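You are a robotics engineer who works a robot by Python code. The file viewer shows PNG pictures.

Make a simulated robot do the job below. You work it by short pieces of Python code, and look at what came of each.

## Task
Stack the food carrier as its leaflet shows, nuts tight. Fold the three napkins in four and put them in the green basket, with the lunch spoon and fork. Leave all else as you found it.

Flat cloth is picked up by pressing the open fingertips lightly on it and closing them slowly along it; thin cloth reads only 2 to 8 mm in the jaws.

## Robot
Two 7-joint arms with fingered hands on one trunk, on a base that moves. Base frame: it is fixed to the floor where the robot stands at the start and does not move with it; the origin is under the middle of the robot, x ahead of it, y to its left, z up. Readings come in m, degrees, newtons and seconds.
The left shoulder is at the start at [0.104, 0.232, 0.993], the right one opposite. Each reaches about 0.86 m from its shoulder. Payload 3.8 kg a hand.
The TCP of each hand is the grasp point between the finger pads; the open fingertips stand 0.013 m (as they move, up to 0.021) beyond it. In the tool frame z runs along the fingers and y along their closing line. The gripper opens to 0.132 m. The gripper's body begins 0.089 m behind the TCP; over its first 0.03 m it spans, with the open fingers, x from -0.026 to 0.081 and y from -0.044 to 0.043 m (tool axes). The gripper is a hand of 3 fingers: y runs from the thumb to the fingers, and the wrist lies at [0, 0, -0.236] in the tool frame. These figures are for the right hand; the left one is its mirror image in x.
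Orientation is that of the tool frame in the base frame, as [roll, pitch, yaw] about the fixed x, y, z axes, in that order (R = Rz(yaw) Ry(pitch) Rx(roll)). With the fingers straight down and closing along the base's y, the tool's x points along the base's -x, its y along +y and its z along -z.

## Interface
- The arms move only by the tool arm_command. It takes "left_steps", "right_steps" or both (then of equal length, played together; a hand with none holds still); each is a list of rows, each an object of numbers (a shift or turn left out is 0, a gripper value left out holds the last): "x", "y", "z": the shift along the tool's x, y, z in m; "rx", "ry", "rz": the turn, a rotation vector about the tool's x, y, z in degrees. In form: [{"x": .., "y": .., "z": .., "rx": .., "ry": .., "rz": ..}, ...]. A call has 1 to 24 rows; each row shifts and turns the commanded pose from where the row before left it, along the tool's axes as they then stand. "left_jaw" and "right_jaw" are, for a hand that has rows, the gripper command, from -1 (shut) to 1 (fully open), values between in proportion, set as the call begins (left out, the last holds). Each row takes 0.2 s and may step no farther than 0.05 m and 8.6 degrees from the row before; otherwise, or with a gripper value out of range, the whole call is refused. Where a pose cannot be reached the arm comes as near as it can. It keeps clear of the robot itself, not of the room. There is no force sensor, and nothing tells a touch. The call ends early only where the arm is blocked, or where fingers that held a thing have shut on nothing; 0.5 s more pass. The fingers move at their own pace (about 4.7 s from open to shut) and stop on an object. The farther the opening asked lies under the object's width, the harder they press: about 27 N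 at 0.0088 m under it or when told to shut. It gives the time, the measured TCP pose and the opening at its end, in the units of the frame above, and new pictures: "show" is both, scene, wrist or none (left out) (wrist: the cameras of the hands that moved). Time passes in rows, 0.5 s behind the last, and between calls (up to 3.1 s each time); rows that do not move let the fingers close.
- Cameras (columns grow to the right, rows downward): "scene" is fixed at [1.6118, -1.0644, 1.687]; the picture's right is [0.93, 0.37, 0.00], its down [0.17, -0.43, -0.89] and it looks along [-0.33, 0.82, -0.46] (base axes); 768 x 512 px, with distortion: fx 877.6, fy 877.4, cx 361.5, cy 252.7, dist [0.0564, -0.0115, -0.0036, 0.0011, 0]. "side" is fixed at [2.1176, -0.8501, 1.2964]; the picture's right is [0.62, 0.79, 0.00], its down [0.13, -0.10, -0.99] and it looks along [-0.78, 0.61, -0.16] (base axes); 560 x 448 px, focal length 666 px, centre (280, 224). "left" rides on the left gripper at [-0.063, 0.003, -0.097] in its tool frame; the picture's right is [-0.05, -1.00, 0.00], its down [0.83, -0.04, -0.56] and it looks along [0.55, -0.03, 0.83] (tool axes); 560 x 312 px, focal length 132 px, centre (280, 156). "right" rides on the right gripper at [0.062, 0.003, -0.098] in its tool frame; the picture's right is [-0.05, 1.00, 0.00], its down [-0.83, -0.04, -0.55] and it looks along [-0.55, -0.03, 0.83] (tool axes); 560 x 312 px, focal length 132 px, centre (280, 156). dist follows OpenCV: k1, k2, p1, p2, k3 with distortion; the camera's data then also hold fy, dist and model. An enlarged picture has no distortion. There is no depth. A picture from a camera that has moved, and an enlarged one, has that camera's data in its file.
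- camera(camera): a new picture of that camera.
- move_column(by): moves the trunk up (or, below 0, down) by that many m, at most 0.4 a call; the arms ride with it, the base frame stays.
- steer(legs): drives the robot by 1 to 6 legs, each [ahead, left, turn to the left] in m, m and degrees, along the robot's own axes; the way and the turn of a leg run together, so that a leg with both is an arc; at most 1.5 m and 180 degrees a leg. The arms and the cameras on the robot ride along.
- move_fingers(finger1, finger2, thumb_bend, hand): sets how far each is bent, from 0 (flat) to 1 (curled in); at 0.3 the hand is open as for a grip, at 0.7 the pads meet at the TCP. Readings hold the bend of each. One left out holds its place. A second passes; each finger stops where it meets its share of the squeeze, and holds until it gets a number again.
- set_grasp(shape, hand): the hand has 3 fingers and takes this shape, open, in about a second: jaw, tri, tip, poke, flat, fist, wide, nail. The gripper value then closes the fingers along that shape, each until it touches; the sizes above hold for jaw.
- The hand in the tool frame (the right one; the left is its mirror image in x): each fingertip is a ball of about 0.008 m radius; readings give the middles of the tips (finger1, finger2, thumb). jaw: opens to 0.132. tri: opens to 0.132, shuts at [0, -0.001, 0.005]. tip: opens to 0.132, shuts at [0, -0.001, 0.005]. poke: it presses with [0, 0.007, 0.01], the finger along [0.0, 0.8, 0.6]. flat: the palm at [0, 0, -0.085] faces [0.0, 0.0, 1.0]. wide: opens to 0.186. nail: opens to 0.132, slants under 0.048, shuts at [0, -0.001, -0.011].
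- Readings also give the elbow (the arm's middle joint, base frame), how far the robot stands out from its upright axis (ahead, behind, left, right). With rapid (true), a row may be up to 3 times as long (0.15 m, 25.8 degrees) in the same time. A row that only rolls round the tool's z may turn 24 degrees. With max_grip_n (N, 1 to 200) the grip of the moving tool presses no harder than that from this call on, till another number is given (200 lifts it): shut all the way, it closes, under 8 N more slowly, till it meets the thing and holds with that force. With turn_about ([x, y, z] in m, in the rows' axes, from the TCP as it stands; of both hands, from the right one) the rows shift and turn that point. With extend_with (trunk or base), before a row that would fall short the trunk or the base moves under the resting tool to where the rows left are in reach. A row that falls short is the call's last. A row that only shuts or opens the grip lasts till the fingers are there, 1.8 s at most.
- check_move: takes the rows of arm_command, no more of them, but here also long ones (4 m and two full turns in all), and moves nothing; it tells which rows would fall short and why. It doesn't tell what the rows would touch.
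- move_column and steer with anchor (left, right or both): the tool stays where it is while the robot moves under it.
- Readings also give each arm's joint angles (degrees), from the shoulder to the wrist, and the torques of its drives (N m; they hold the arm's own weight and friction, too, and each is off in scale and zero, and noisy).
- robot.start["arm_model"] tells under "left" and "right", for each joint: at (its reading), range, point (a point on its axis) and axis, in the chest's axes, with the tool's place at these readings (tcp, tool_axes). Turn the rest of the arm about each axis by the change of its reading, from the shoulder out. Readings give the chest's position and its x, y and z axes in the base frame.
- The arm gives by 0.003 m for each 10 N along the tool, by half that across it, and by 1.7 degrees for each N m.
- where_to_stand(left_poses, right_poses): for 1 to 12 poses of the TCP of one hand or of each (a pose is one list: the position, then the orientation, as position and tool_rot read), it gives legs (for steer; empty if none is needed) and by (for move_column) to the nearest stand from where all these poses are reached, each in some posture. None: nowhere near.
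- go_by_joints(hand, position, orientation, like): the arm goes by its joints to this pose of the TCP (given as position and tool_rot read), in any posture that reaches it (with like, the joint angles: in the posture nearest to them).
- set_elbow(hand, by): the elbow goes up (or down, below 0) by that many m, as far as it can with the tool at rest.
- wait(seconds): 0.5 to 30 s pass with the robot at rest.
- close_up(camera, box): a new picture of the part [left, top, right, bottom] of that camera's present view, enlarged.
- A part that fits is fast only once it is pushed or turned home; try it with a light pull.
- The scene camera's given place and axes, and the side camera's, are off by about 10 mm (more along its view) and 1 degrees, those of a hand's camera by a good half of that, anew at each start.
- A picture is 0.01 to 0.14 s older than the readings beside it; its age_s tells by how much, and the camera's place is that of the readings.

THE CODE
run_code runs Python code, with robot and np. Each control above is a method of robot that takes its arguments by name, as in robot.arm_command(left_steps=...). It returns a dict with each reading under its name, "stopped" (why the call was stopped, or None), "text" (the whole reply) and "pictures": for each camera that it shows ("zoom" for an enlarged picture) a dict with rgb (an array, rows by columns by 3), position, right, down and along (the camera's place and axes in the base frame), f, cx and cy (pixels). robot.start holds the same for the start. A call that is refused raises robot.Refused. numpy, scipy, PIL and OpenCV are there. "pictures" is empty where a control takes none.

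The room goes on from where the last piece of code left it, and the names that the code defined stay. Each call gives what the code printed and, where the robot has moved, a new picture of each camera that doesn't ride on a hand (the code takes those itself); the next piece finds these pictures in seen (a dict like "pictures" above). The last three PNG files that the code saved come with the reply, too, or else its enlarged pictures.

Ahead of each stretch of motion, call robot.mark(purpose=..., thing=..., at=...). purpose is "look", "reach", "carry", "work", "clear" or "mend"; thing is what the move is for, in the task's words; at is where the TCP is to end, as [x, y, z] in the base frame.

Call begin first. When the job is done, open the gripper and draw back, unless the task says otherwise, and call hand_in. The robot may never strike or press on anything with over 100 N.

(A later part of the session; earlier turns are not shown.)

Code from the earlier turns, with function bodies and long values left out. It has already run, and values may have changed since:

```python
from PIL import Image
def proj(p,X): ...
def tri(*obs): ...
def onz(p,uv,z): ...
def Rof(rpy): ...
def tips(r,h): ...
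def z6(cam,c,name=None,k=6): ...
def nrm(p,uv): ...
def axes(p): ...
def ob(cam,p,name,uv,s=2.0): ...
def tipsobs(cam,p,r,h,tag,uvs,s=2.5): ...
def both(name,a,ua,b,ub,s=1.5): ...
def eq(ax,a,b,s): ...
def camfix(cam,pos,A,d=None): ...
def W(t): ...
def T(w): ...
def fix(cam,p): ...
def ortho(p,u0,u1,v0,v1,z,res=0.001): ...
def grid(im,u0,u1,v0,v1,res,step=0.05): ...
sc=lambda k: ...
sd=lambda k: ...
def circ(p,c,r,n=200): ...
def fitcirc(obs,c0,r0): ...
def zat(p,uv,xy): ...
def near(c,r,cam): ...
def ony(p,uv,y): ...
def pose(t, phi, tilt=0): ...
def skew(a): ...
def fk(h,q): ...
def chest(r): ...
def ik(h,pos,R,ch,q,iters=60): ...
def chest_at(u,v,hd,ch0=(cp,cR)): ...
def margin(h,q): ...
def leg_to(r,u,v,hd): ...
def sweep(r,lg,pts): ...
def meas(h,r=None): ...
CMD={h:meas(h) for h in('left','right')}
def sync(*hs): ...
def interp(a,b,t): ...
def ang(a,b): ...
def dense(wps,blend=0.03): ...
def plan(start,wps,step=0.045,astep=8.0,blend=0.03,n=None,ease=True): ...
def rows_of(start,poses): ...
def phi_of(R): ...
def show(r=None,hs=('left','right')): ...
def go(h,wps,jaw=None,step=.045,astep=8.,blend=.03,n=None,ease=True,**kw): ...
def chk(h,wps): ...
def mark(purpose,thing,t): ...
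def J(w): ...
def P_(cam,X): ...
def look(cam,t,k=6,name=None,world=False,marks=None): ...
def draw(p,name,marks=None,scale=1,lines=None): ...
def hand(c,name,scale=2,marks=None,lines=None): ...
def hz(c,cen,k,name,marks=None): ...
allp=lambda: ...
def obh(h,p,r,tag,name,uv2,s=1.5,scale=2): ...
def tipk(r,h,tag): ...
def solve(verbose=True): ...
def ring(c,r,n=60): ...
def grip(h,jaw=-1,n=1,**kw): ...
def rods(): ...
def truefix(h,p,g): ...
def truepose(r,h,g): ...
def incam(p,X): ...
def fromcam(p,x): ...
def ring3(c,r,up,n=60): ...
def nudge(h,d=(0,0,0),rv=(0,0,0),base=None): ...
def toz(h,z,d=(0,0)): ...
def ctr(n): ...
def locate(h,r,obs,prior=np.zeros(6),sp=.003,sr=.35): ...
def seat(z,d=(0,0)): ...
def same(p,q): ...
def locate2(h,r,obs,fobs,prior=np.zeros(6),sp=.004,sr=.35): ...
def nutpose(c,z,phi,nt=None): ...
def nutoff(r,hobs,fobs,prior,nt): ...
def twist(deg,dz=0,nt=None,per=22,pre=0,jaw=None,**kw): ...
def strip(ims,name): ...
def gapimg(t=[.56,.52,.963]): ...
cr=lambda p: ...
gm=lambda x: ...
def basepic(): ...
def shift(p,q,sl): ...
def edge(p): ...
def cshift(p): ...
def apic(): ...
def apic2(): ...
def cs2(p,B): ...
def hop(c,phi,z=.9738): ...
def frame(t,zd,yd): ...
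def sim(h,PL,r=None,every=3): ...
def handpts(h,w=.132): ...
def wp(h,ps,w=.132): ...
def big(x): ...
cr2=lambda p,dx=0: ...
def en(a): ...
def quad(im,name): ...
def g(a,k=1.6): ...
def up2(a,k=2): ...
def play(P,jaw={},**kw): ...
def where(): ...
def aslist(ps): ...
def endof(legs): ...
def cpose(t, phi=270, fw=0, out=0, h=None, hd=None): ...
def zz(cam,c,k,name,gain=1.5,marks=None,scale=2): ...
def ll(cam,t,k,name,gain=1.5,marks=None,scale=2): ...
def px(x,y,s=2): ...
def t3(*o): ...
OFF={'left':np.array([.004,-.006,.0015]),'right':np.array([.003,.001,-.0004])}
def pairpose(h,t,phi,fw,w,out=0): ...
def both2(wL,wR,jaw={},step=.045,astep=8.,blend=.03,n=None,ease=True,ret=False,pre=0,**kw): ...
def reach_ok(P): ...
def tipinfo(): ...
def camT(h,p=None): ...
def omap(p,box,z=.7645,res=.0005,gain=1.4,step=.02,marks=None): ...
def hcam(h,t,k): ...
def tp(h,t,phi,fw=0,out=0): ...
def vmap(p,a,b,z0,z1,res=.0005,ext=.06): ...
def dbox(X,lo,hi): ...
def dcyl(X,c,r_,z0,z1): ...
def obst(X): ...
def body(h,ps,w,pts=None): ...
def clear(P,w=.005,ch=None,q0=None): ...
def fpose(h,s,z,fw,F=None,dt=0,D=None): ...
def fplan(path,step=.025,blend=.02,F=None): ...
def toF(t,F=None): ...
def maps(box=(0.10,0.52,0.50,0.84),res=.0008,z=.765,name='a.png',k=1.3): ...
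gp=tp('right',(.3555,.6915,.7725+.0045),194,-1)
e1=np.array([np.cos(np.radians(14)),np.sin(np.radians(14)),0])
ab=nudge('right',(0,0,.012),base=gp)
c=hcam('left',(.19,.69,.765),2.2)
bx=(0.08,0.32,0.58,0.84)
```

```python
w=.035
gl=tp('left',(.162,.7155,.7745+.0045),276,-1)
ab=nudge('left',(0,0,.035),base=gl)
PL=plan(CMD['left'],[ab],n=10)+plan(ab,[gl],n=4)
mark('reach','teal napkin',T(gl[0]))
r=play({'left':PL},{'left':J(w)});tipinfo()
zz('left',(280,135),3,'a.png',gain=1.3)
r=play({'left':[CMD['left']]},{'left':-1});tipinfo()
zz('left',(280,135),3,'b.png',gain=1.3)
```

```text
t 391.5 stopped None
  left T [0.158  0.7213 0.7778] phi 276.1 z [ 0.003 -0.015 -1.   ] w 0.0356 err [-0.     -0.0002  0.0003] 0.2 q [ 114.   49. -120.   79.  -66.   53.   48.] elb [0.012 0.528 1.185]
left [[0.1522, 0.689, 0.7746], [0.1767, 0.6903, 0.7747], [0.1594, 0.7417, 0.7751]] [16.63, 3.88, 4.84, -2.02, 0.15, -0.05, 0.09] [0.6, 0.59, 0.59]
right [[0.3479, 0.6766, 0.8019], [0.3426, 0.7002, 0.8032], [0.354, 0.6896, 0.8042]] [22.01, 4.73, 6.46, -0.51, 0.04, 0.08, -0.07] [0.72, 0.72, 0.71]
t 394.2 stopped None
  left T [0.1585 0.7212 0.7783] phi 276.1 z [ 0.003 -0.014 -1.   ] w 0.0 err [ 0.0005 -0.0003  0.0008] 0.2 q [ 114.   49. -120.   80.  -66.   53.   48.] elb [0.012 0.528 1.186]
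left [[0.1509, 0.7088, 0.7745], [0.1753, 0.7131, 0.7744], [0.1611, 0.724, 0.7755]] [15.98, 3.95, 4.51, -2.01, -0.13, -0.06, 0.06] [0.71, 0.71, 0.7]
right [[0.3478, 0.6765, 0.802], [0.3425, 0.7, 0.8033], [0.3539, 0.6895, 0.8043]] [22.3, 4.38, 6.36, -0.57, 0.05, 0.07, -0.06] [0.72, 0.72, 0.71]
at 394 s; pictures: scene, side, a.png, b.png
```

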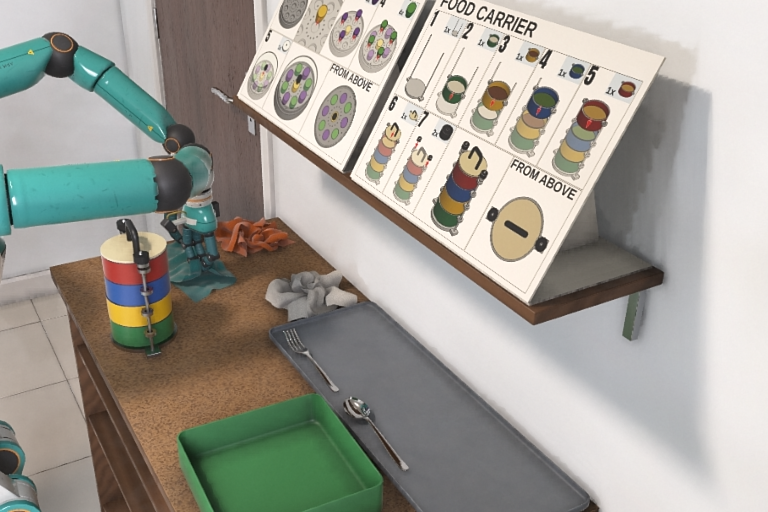

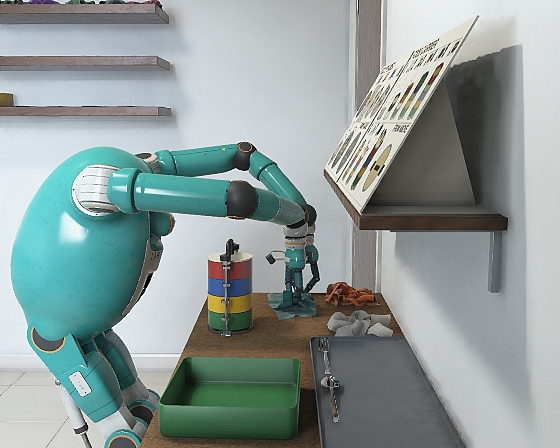

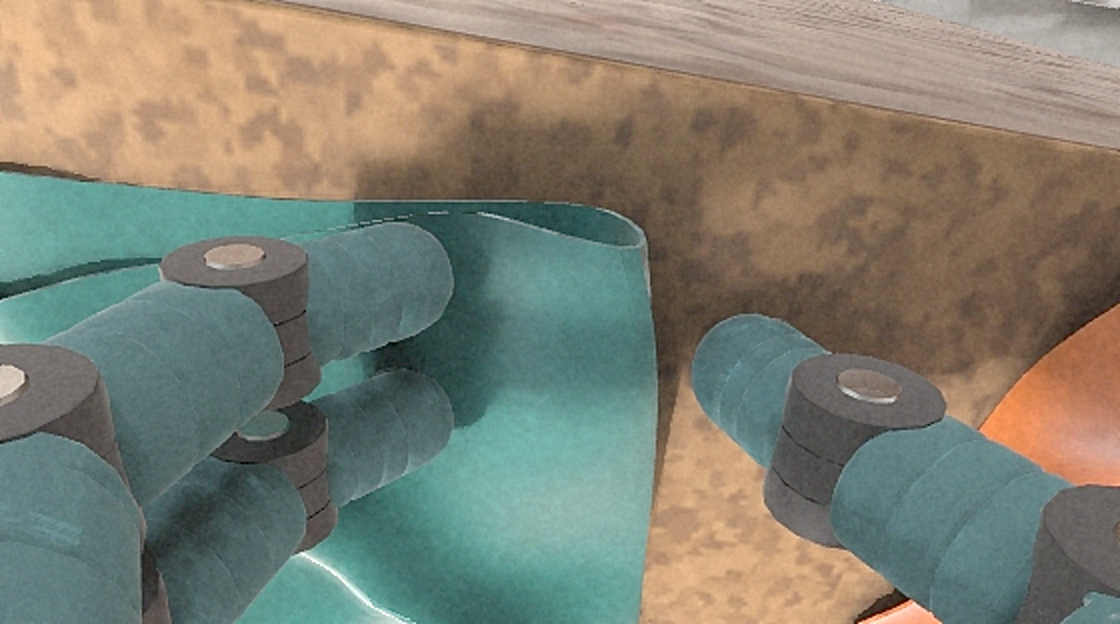

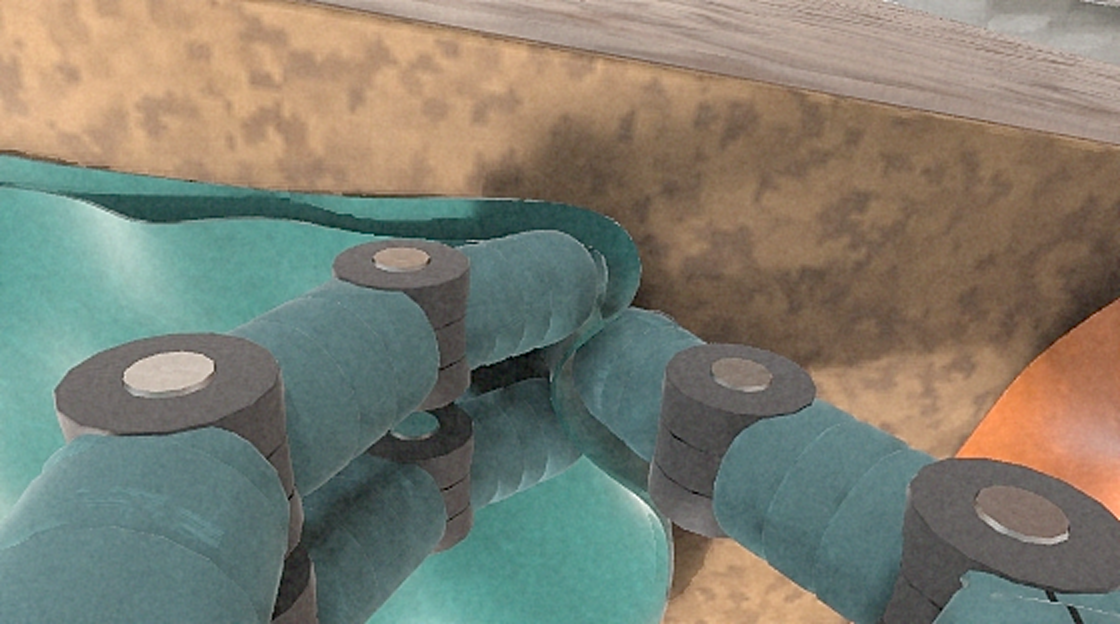

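```python
l1=nudge('left',(-.003,0,.004));l2=nudge('left',(-.064,.012,.004))
r2=nudge('right',(-.056,.012,-.022))
P=both2([l1,l2],[nudge('right',(-.04,.009,-.003)),r2],n=7,blend=.005,ret=True);clear(P)
mark('carry','teal napkin',T(l2[0]))
r=play(P);tipinfo()
zl=zz('left',(255,165),1.6,'a.png',gain=1.3);cs=ll('scene',(.27,.69,.78),6,'b.png',scale=1.5,gain=1.3);cd=ll('side',(.27,.69,.78),6,'c.png',gain=1.3)
```

```text
left {} ik 0.0002 q [112, 49, -120, 76, -66, 54, 39] [114, 55, -119, 79, -64, 55, 48]
right {'carrier': (0.046, 6, 31)} ik 0.0001 q [104, 17, -87, 58, 92, -76, -41] [105, 29, -86, 74, 92, -75, -37]
hands 0.104
t 395.9 stopped None
  left T [0.0939 0.7331 0.7798] phi 276.1 z [ 0.003 -0.015 -1.   ] w 0.0 err [-0.0001 -0.0004 -0.0017] 0.2 q [ 112.   55. -119.   76.  -65.   55.   39.] elb [-0.021  0.515  1.18 ]
  right T [0.2901 0.7009 0.7843] phi 194.0 z [-0.019 -0.003 -1.   ] w 0.0027 err [ 0.0004  0.0001 -0.0001] 0.1 q [104.  17. -86.  59.  91. -75. -40.] elb [0.541 0.548 1.093]
left [[0.0863, 0.7207, 0.7761], [0.1107, 0.7251, 0.7759], [0.0965, 0.7359, 0.777]] [17.75, 3.98, 5.39, -2.33, 0.08, 0.27, 0.13] [0.71, 0.72, 0.7]
right [[0.2914, 0.689, 0.7801], [0.2861, 0.7125, 0.7814], [0.2975, 0.7019, 0.7824]] [22.29, 3.43, 5.59, -0.73, -0.03, 0.18, -0.13] [0.72, 0.72, 0.71]
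at 397 s; pictures: scene, side, a.png, b.png, c.png
```

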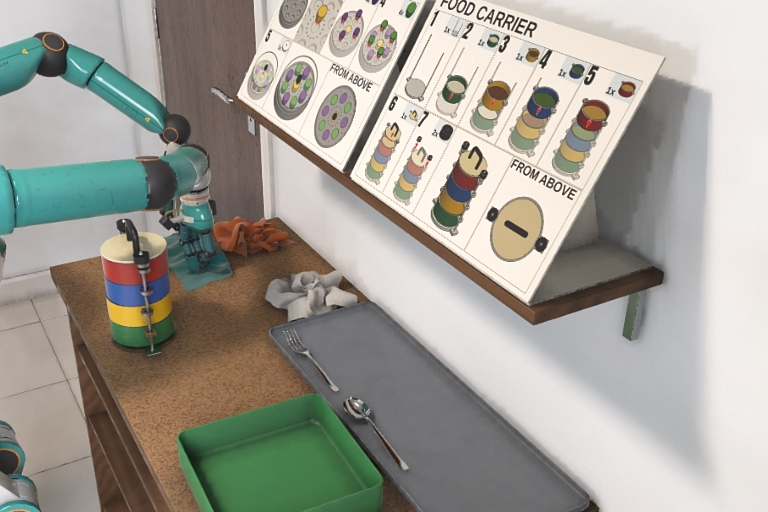

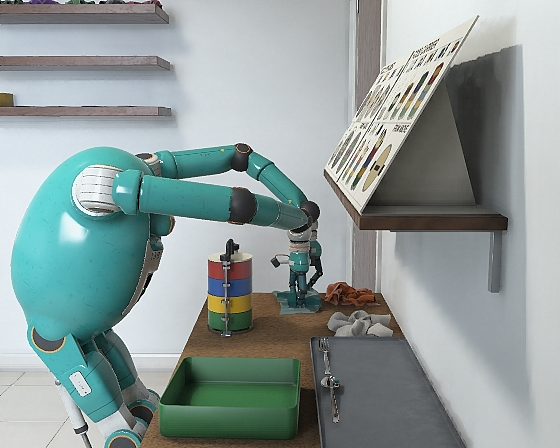

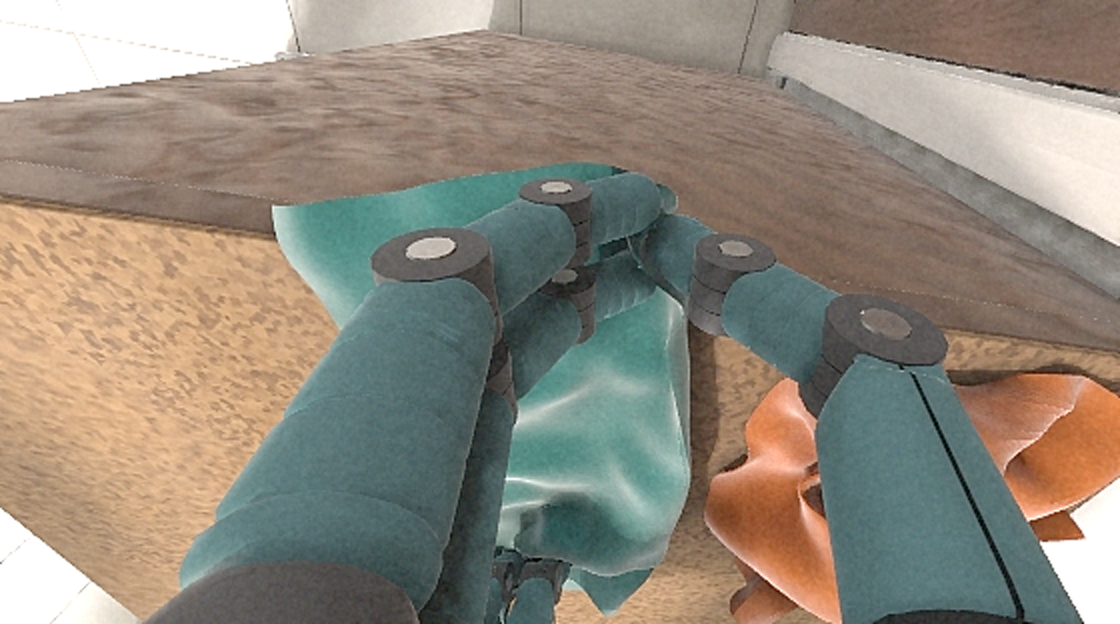

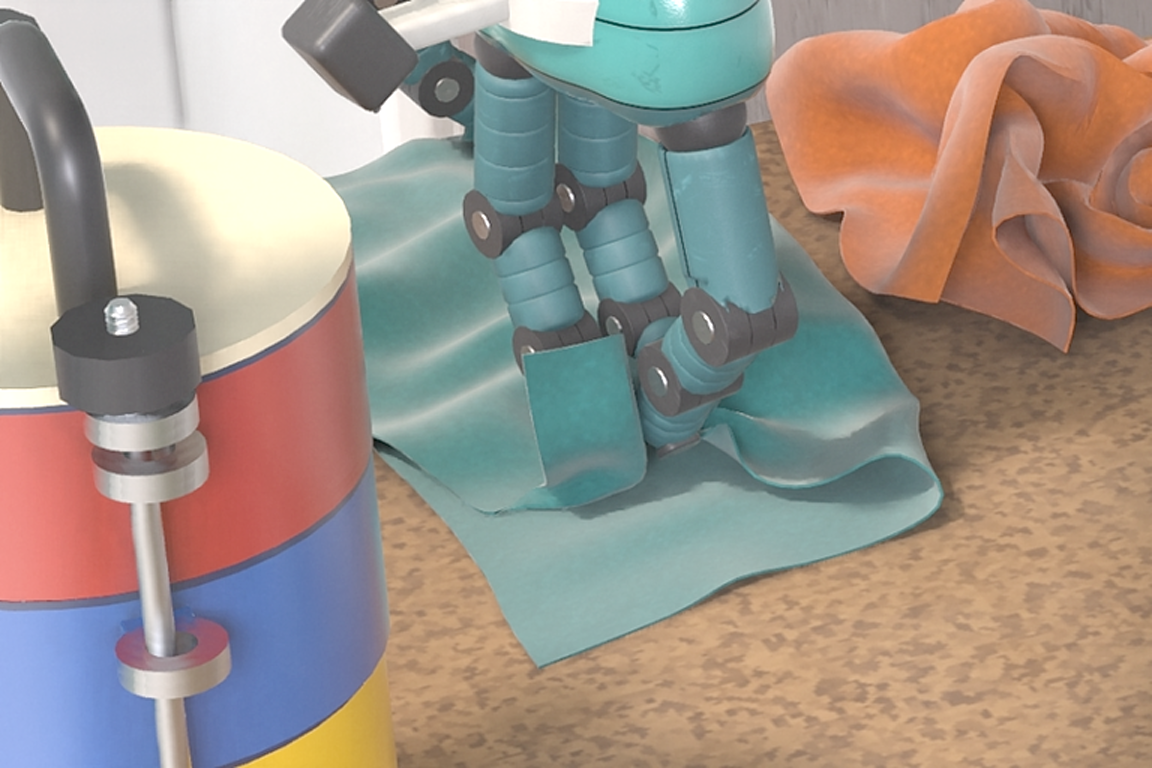

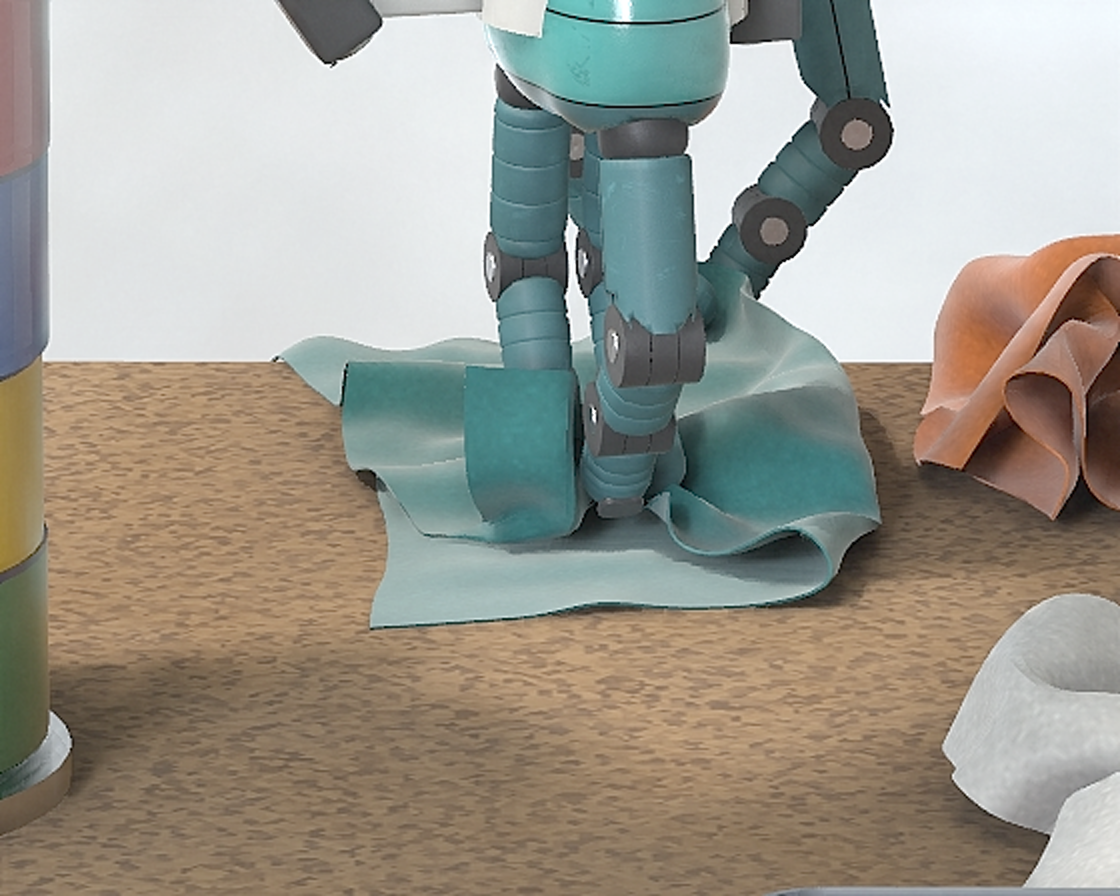

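```python
c=camT('left');c2=camT('right');bx=(0.04,0.42,0.58,0.82)
Image.fromarray(np.concatenate([omap(c,bx,.764,.0005),omap(c2,bx,.764,.0005)],0)).save('a.png')
print(T(onz(cs,px(540,666,1.5),.7635)),T(onz(cs,px(935,515,1.5),.7635)))
zz('right',(280,150),1.3,'b.png',gain=1.3)
```

```text
[0.3686 0.6455 0.7635] [0.3442 0.7529 0.7635]
at 398 s; pictures: a.png, b.png
```

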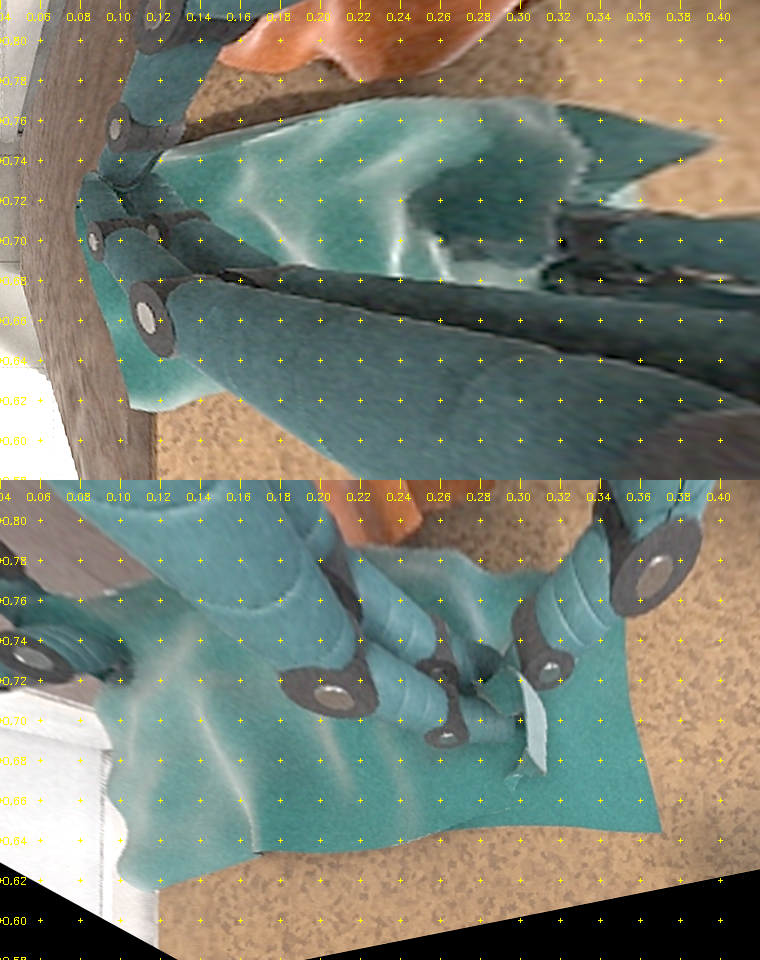

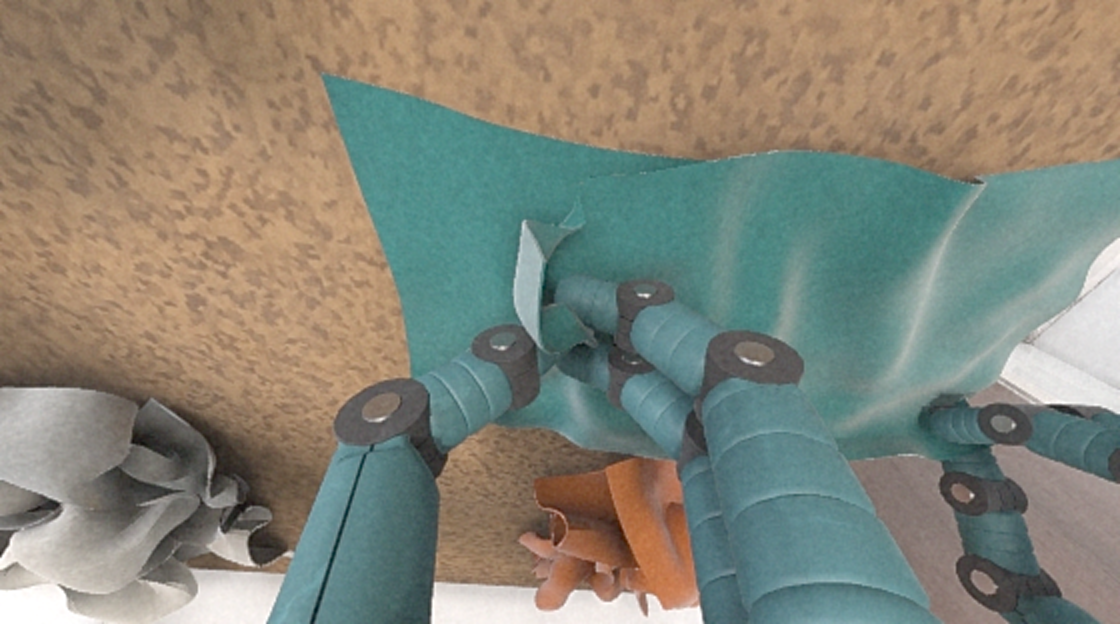

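```python
r=both2([nudge('left',(-.013,0,.001))],[nudge('right',(.003,-.004,-.002))],n=2);tipinfo()
w=.032
s1=pairpose('right',(.297,.696,.7775),190,12,w);s2=pairpose('right',(.345,.690,.7778),190,12,w);s3=pairpose('right',(.365,.69,.84),190,10,w)
mark('work','teal napkin',T(s2[0]))
PL=plan(CMD['right'],[s1],n=4,ease=False)+plan(s1,[s2,s3],n=7,blend=.008)
r=play({'right':PL},{'right':J(w)});tipinfo()
zr=zz('right',(300,150),1.4,'a.png',gain=1.3);cs=ll('scene',(.27,.69,.78),6,'b.png',scale=1.5,gain=1.3);cd=ll('side',(.27,.69,.78),6,'c.png',gain=1.3)
```

```text
t 398.9 stopped None
  left T [0.0806 0.7333 0.7816] phi 276.1 z [ 0.003 -0.015 -1.   ] w 0.0 err [-0.0004 -0.0002 -0.0009] 0.2 q [ 111.   56. -118.   76.  -65.   55.   37.] elb [-0.029  0.51   1.18 ]
  right T [0.2929 0.6974 0.7826] phi 194.0 z [-0.019 -0.003 -1.   ] w 0.0027 err [0.0002 0.0006 0.0002] 0.1 q [103.  18. -86.  60.  91. -75. -39.] elb [0.545 0.548 1.092]
left [[0.073, 0.7209, 0.7779], [0.0974, 0.7252, 0.7777], [0.0833, 0.7361, 0.7788]] [17.6, 4.09, 5.13, -2.23, -0.02, 0.16, 0.12] [0.71, 0.72, 0.7]
right [[0.2943, 0.6855, 0.7784], [0.2889, 0.709, 0.7797], [0.3004, 0.6984, 0.7807]] [21.44, 4.14, 5.64, -0.47, 0.05, 0.08, -0.03] [0.72, 0.72, 0.71]
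t 401.5 stopped None
  right T [0.385  0.6929 0.8491] phi 190.0 z [ 0.171  0.03  -0.985] w 0.0316 err [ 0.0006 -0.     -0.0004] 0.0 q [110.  31. -89.  78.  91. -85. -30.] elb [0.605 0.555 1.149]
left [[0.0731, 0.7206, 0.7775], [0.0975, 0.7249, 0.7773], [0.0834, 0.7358, 0.7784]] [18.03, 3.7, 5.32, -2.12, 0.08, 0.22, 0.15] [0.71, 0.72, 0.7]
right [[0.3681, 0.6778, 0.8388], [0.3634, 0.7022, 0.8395], [0.4147, 0.6979, 0.8498]] [22.41, 4.05, 6.7, -1.51, 0.03, -0.12, 0.01] [0.6, 0.6, 0.6]
at 402 s; pictures: scene, side, a.png, b.png, c.png
```

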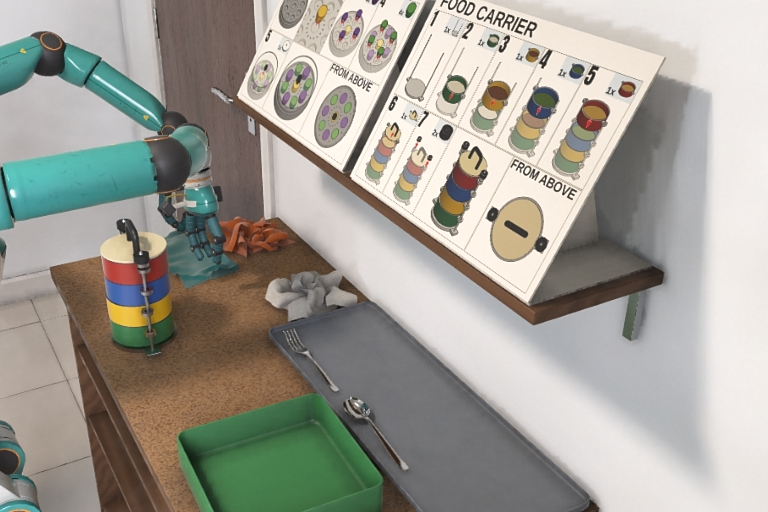

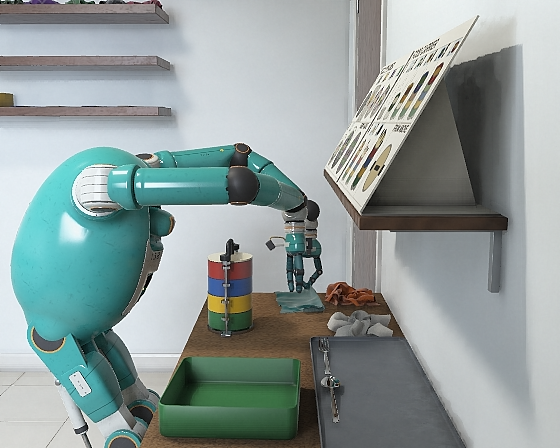

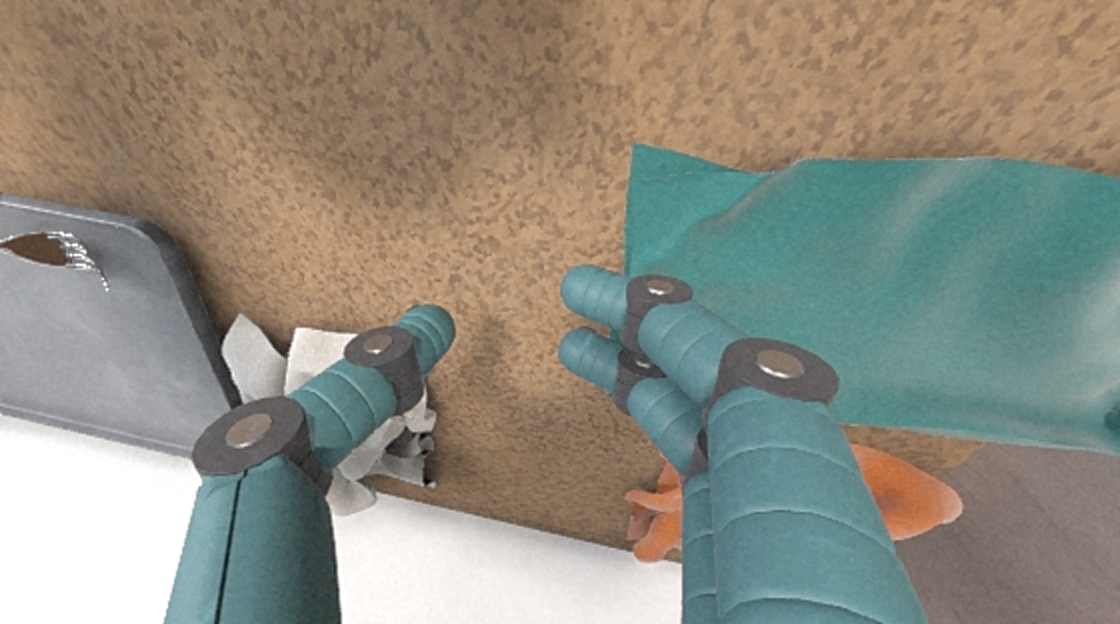

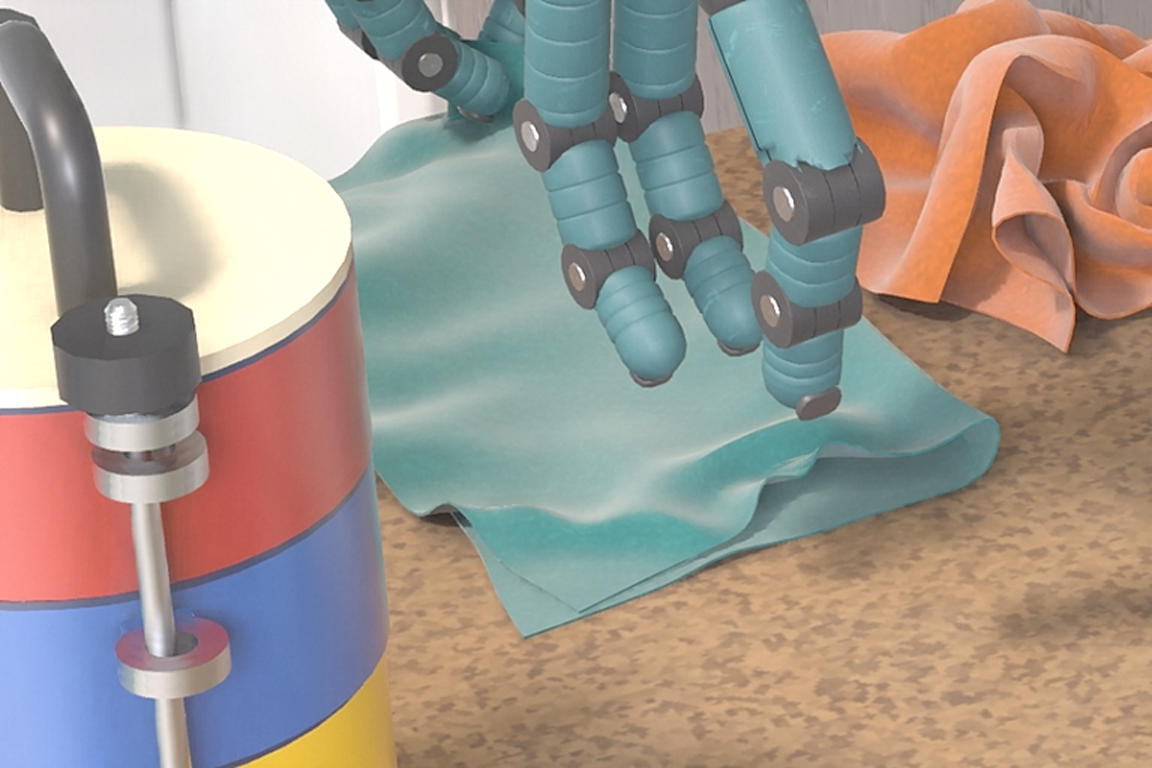

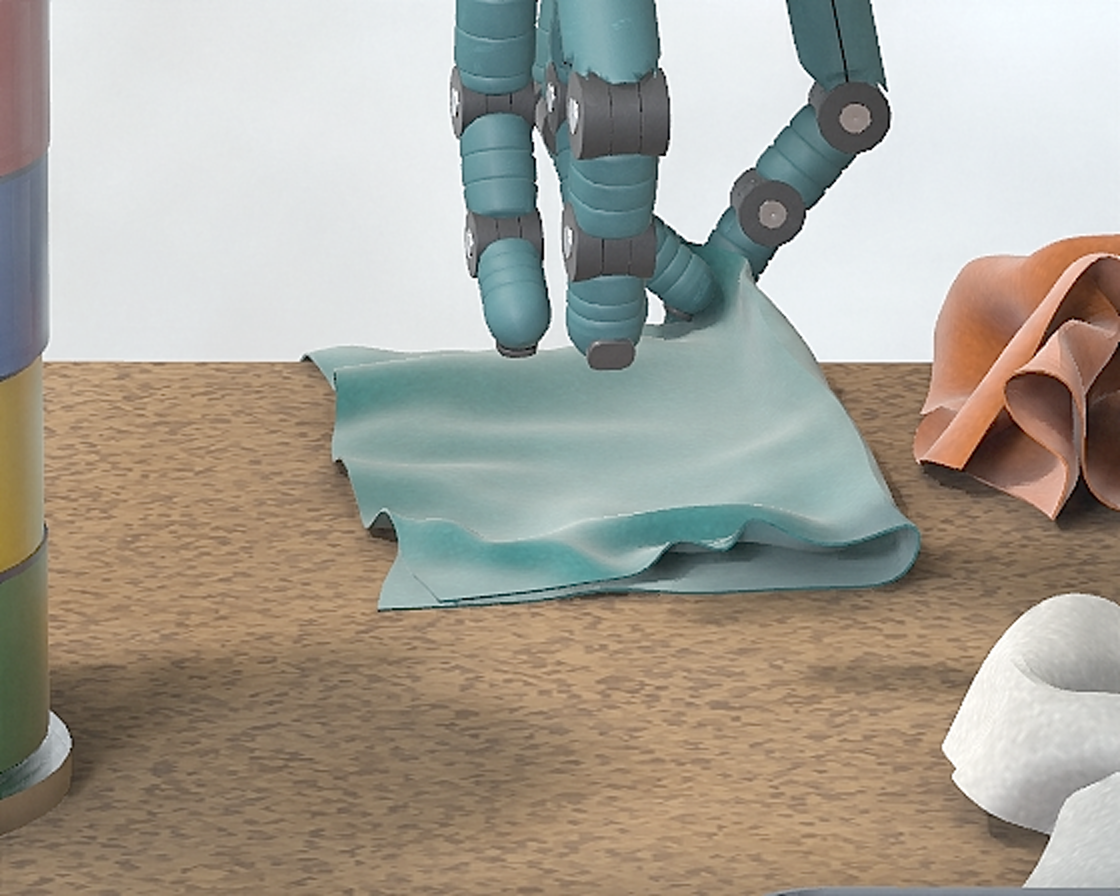

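```python
def hpose(h,t,yaw,pitch):
    c,s=np.cos(np.radians(pitch)),np.sin(np.radians(pitch));a=np.radians(yaw)
    z=np.array([np.cos(a)*c,np.sin(a)*c,-s]);y=np.array([-np.cos(a)*s,-np.sin(a)*s,-c])
    return frame(np.array(t)-OFF[h],z,y)
pre=hpose('left',(.035,.672,.775),10,15)
l1=nudge('left',(0,-.004,.0));l2=nudge('left',(-.02,-.01,.045))
mid=interp(l2,pre,.55);mid=(W(np.array([.015,.69,.825])),mid[1])
PLl=plan(CMD['left'],[l1],n=3,ease=False)+plan(l1,[l2,mid,pre],blend=.02,step=.03)
park=tp('right',(.60,.55,1.07),250,10)
PLr=plan(CMD['right'],[tp('right',(.42,.665,1.02),215,8),park],n=len(PLl),blend=.06)
P={'left':PLl,'right':PLr};print(len(PLl));clear(P,.06);print(reach_ok(P))
for i in range(0,len(PLl),2):
    X=wp('left',PLl[i],.06)+OFF['left'];print(i,X[[0,4,8]].round(3).tolist())
gl=hpose('left',(.099,.683,.762),10,15)
print(chk('left',[PLl[k] for k in range(1,len(PLl),2)]+[pre,gl]))
```

```text
19
left {} ik 0.0002 q [57, 56, -119, 44, -70, 30, -124] [116, 90, -68, 97, -5, 82, 38]
right {'carrier': (0.037, 14, 0), 'shelf': (0.063, 2, 24)} ik 0.0001 q [111, 32, -88, 79, 92, -97, -90] [122, 88, -68, 129, 110, -86, -31]
hands 0.201
True
0 [[0.101, 0.69, 0.78], [0.077, 0.687, 0.78], [0.081, 0.764, 0.779]]
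2 [[0.101, 0.687, 0.78], [0.077, 0.684, 0.78], [0.081, 0.761, 0.779]]
4 [[0.081, 0.68, 0.816], [0.057, 0.678, 0.816], [0.063, 0.755, 0.818]]
6 [[0.06, 0.669, 0.818], [0.036, 0.672, 0.815], [0.055, 0.745, 0.831]]
8 [[0.042, 0.661, 0.812], [0.02, 0.669, 0.807], [0.049, 0.734, 0.837]]
10 [[0.028, 0.656, 0.805], [0.008, 0.668, 0.798], [0.043, 0.721, 0.843]]
12 [[0.02, 0.653, 0.791], [0.004, 0.67, 0.785], [0.04, 0.708, 0.842]]
14 [[0.021, 0.655, 0.772], [0.01, 0.675, 0.767], [0.044, 0.696, 0.833]]
16 [[0.027, 0.657, 0.752], [0.019, 0.68, 0.749], [0.047, 0.684, 0.821]]
18 [[0.032, 0.659, 0.737], [0.028, 0.683, 0.737], [0.048, 0.674, 0.811]]
every row is in reach
left fingertips at the last pose, as now bent (base frame): [[0.517, 0.483, 0.753], [0.505, 0.462, 0.754], [0.513, 0.472, 0.767]]
at 402 s; pictures: scene, side
```

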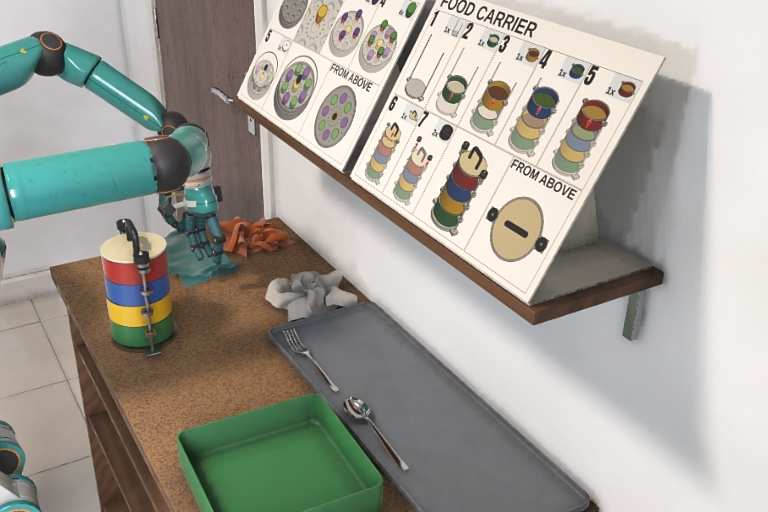

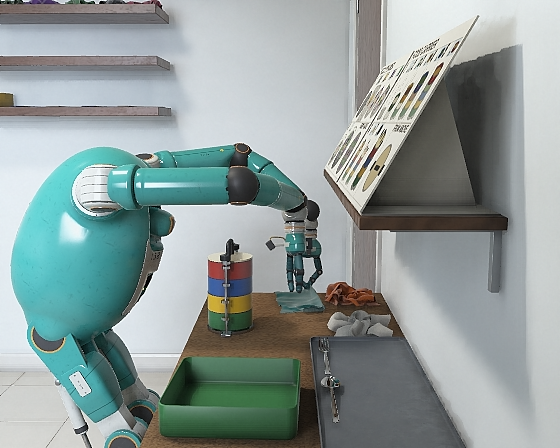

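```python
park=tp('right',(.60,.56,1.09),250,10)
P['right']=plan(CMD['right'],[tp('right',(.42,.665,1.04),215,8),park],n=len(PLl),blend=.06)
mark('reach','teal napkin',T(gl[0]))
r=play(P,{'left':J(.06),'right':J(.11)});tipinfo()
zl=zz('left',(280,120),2,'a.png',gain=1.3);cs=ll('scene',(.17,.69,.78),7,'b.png',scale=1.5,gain=1.3);cd=ll('side',(.17,.69,.78),7,'c.png',gain=1.3)
```

```text
t 406.2 stopped None
  left T [0.0311 0.6777 0.7721] phi 190.2 z [ 0.95   0.171 -0.262] w 0.0602 err [ 0.0001 -0.0003 -0.0014] 0.3 q [  57.   63.  -66.   45.   -7.   81. -123.] elb [-0.122  0.399  0.999]
  right T [0.5982 0.5587 1.0896] phi 250.0 z [ 0.059  0.162 -0.985] w 0.1075 err [ 0.0012 -0.0003 -0.0008] 0.1 q [122.  87. -69. 125. 111. -99. -93.] elb [0.847 0.392 1.26 ]
left [[0.0282, 0.6829, 0.7355], [0.032, 0.6589, 0.7354], [0.0492, 0.6743, 0.8107]] [12.2, 10.39, 4.99, -0.57, 0.85, 0.78, 0.05] [0.52, 0.52, 0.52]
right [[0.5921, 0.4994, 1.0723], [0.5692, 0.507, 1.0739], [0.6232, 0.6193, 1.0959]] [12.35, 0.91, 5.02, -4.27, -0.13, -0.03, -0.02] [0.37, 0.37, 0.38]
at 406 s; pictures: scene, side, a.png, b.png, c.png
```

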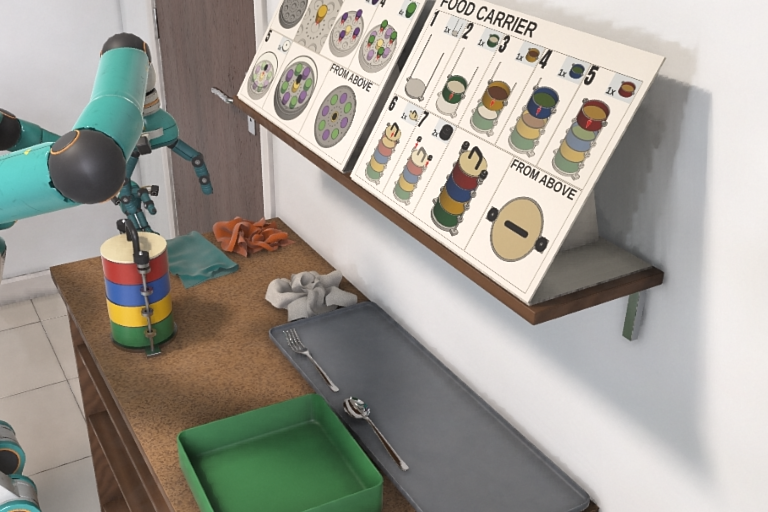

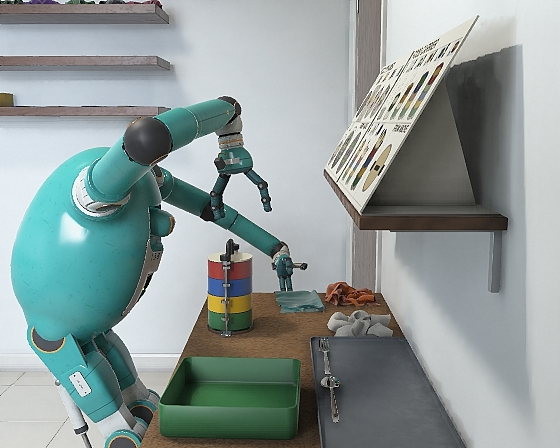

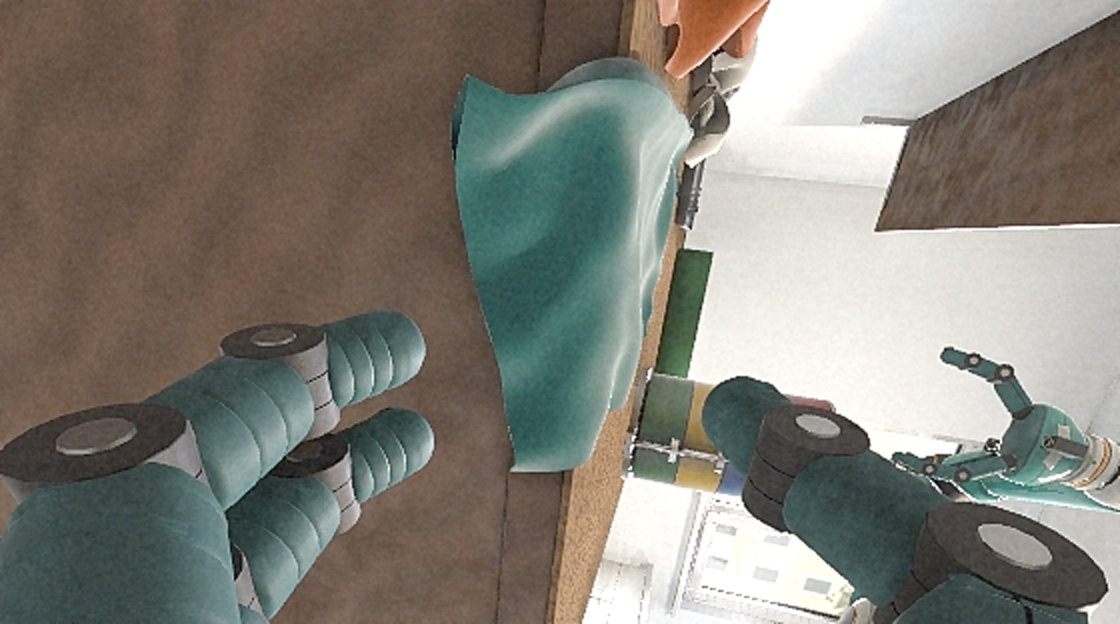

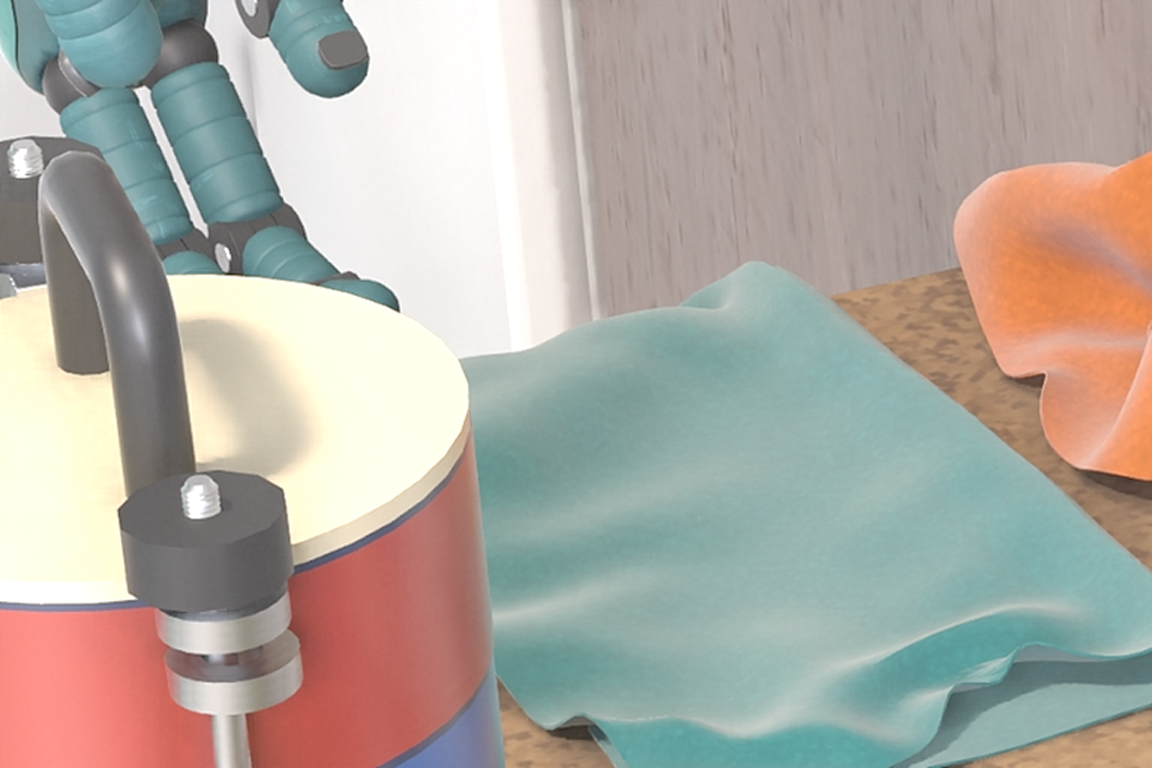

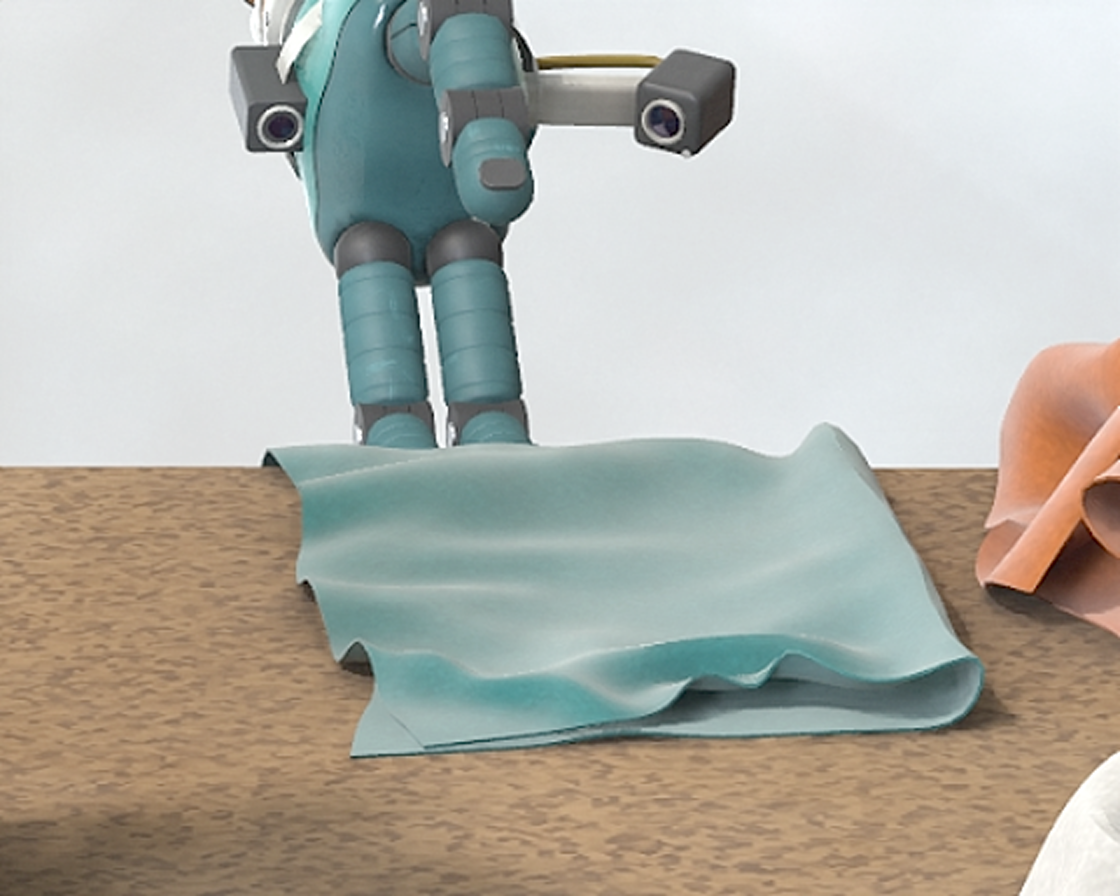

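```python
v1=camT('left',z6('left',(280,120),None,2.5))
r=go('left',[hpose('left',(.07,.677,.750),8,15)],n=3);tipinfo()
v2=camT('left',z6('left',(280,125),None,2.0))
draw({**v1,'rgb':g(v1['rgb'],1.3)},'a.png',None,2);draw({**v2,'rgb':g(v2['rgb'],1.3)},'b.png',None,2)
ml=list(tips(r,'left')+W(OFF['left']))
cs=ll('scene',(.09,.68,.80),12,None,scale=1.5,gain=1.3);cd=ll('side',(.09,.68,.80),12,None,gain=1.3)
draw(cs,'t1.png',ml,1.2);draw(cd,'t2.png',ml,1.372)
a=np.array(Image.open('t1.png'));b=np.array(Image.open('t2.png'));m=min(a.shape[0],b.shape[0]);strip([a[:m,150:750],b[:m,80:680]],'c.png')
print(T(v1['position']),T(v2['position']))
```

```text
t 407.3 stopped None
  left T [0.067  0.683  0.7475] phi 187.9 z [ 0.956  0.14  -0.259] w 0.0602 err [ 0.001  0.    -0.001] 0.3 q [  58.   57.  -67.   42.   -9.   80. -124.] elb [-0.1    0.413  0.98 ]
left [[0.0647, 0.6886, 0.7109], [0.0676, 0.6645, 0.7107], [0.0851, 0.6791, 0.7862]] [12.44, 9.75, 4.84, 0.16, 0.77, 0.59, 0.13] [0.52, 0.52, 0.52]
right [[0.5919, 0.4995, 1.0723], [0.5689, 0.5072, 1.0739], [0.6231, 0.6193, 1.0959]] [12.11, 0.99, 5.59, -3.34, -0.15, 0.09, -0.05] [0.37, 0.37, 0.38]
[-0.0701  0.7126  0.7969] [-0.0326  0.7216  0.772 ]
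at 407 s; pictures: scene, side, t1.png, t2.png, c.png
```

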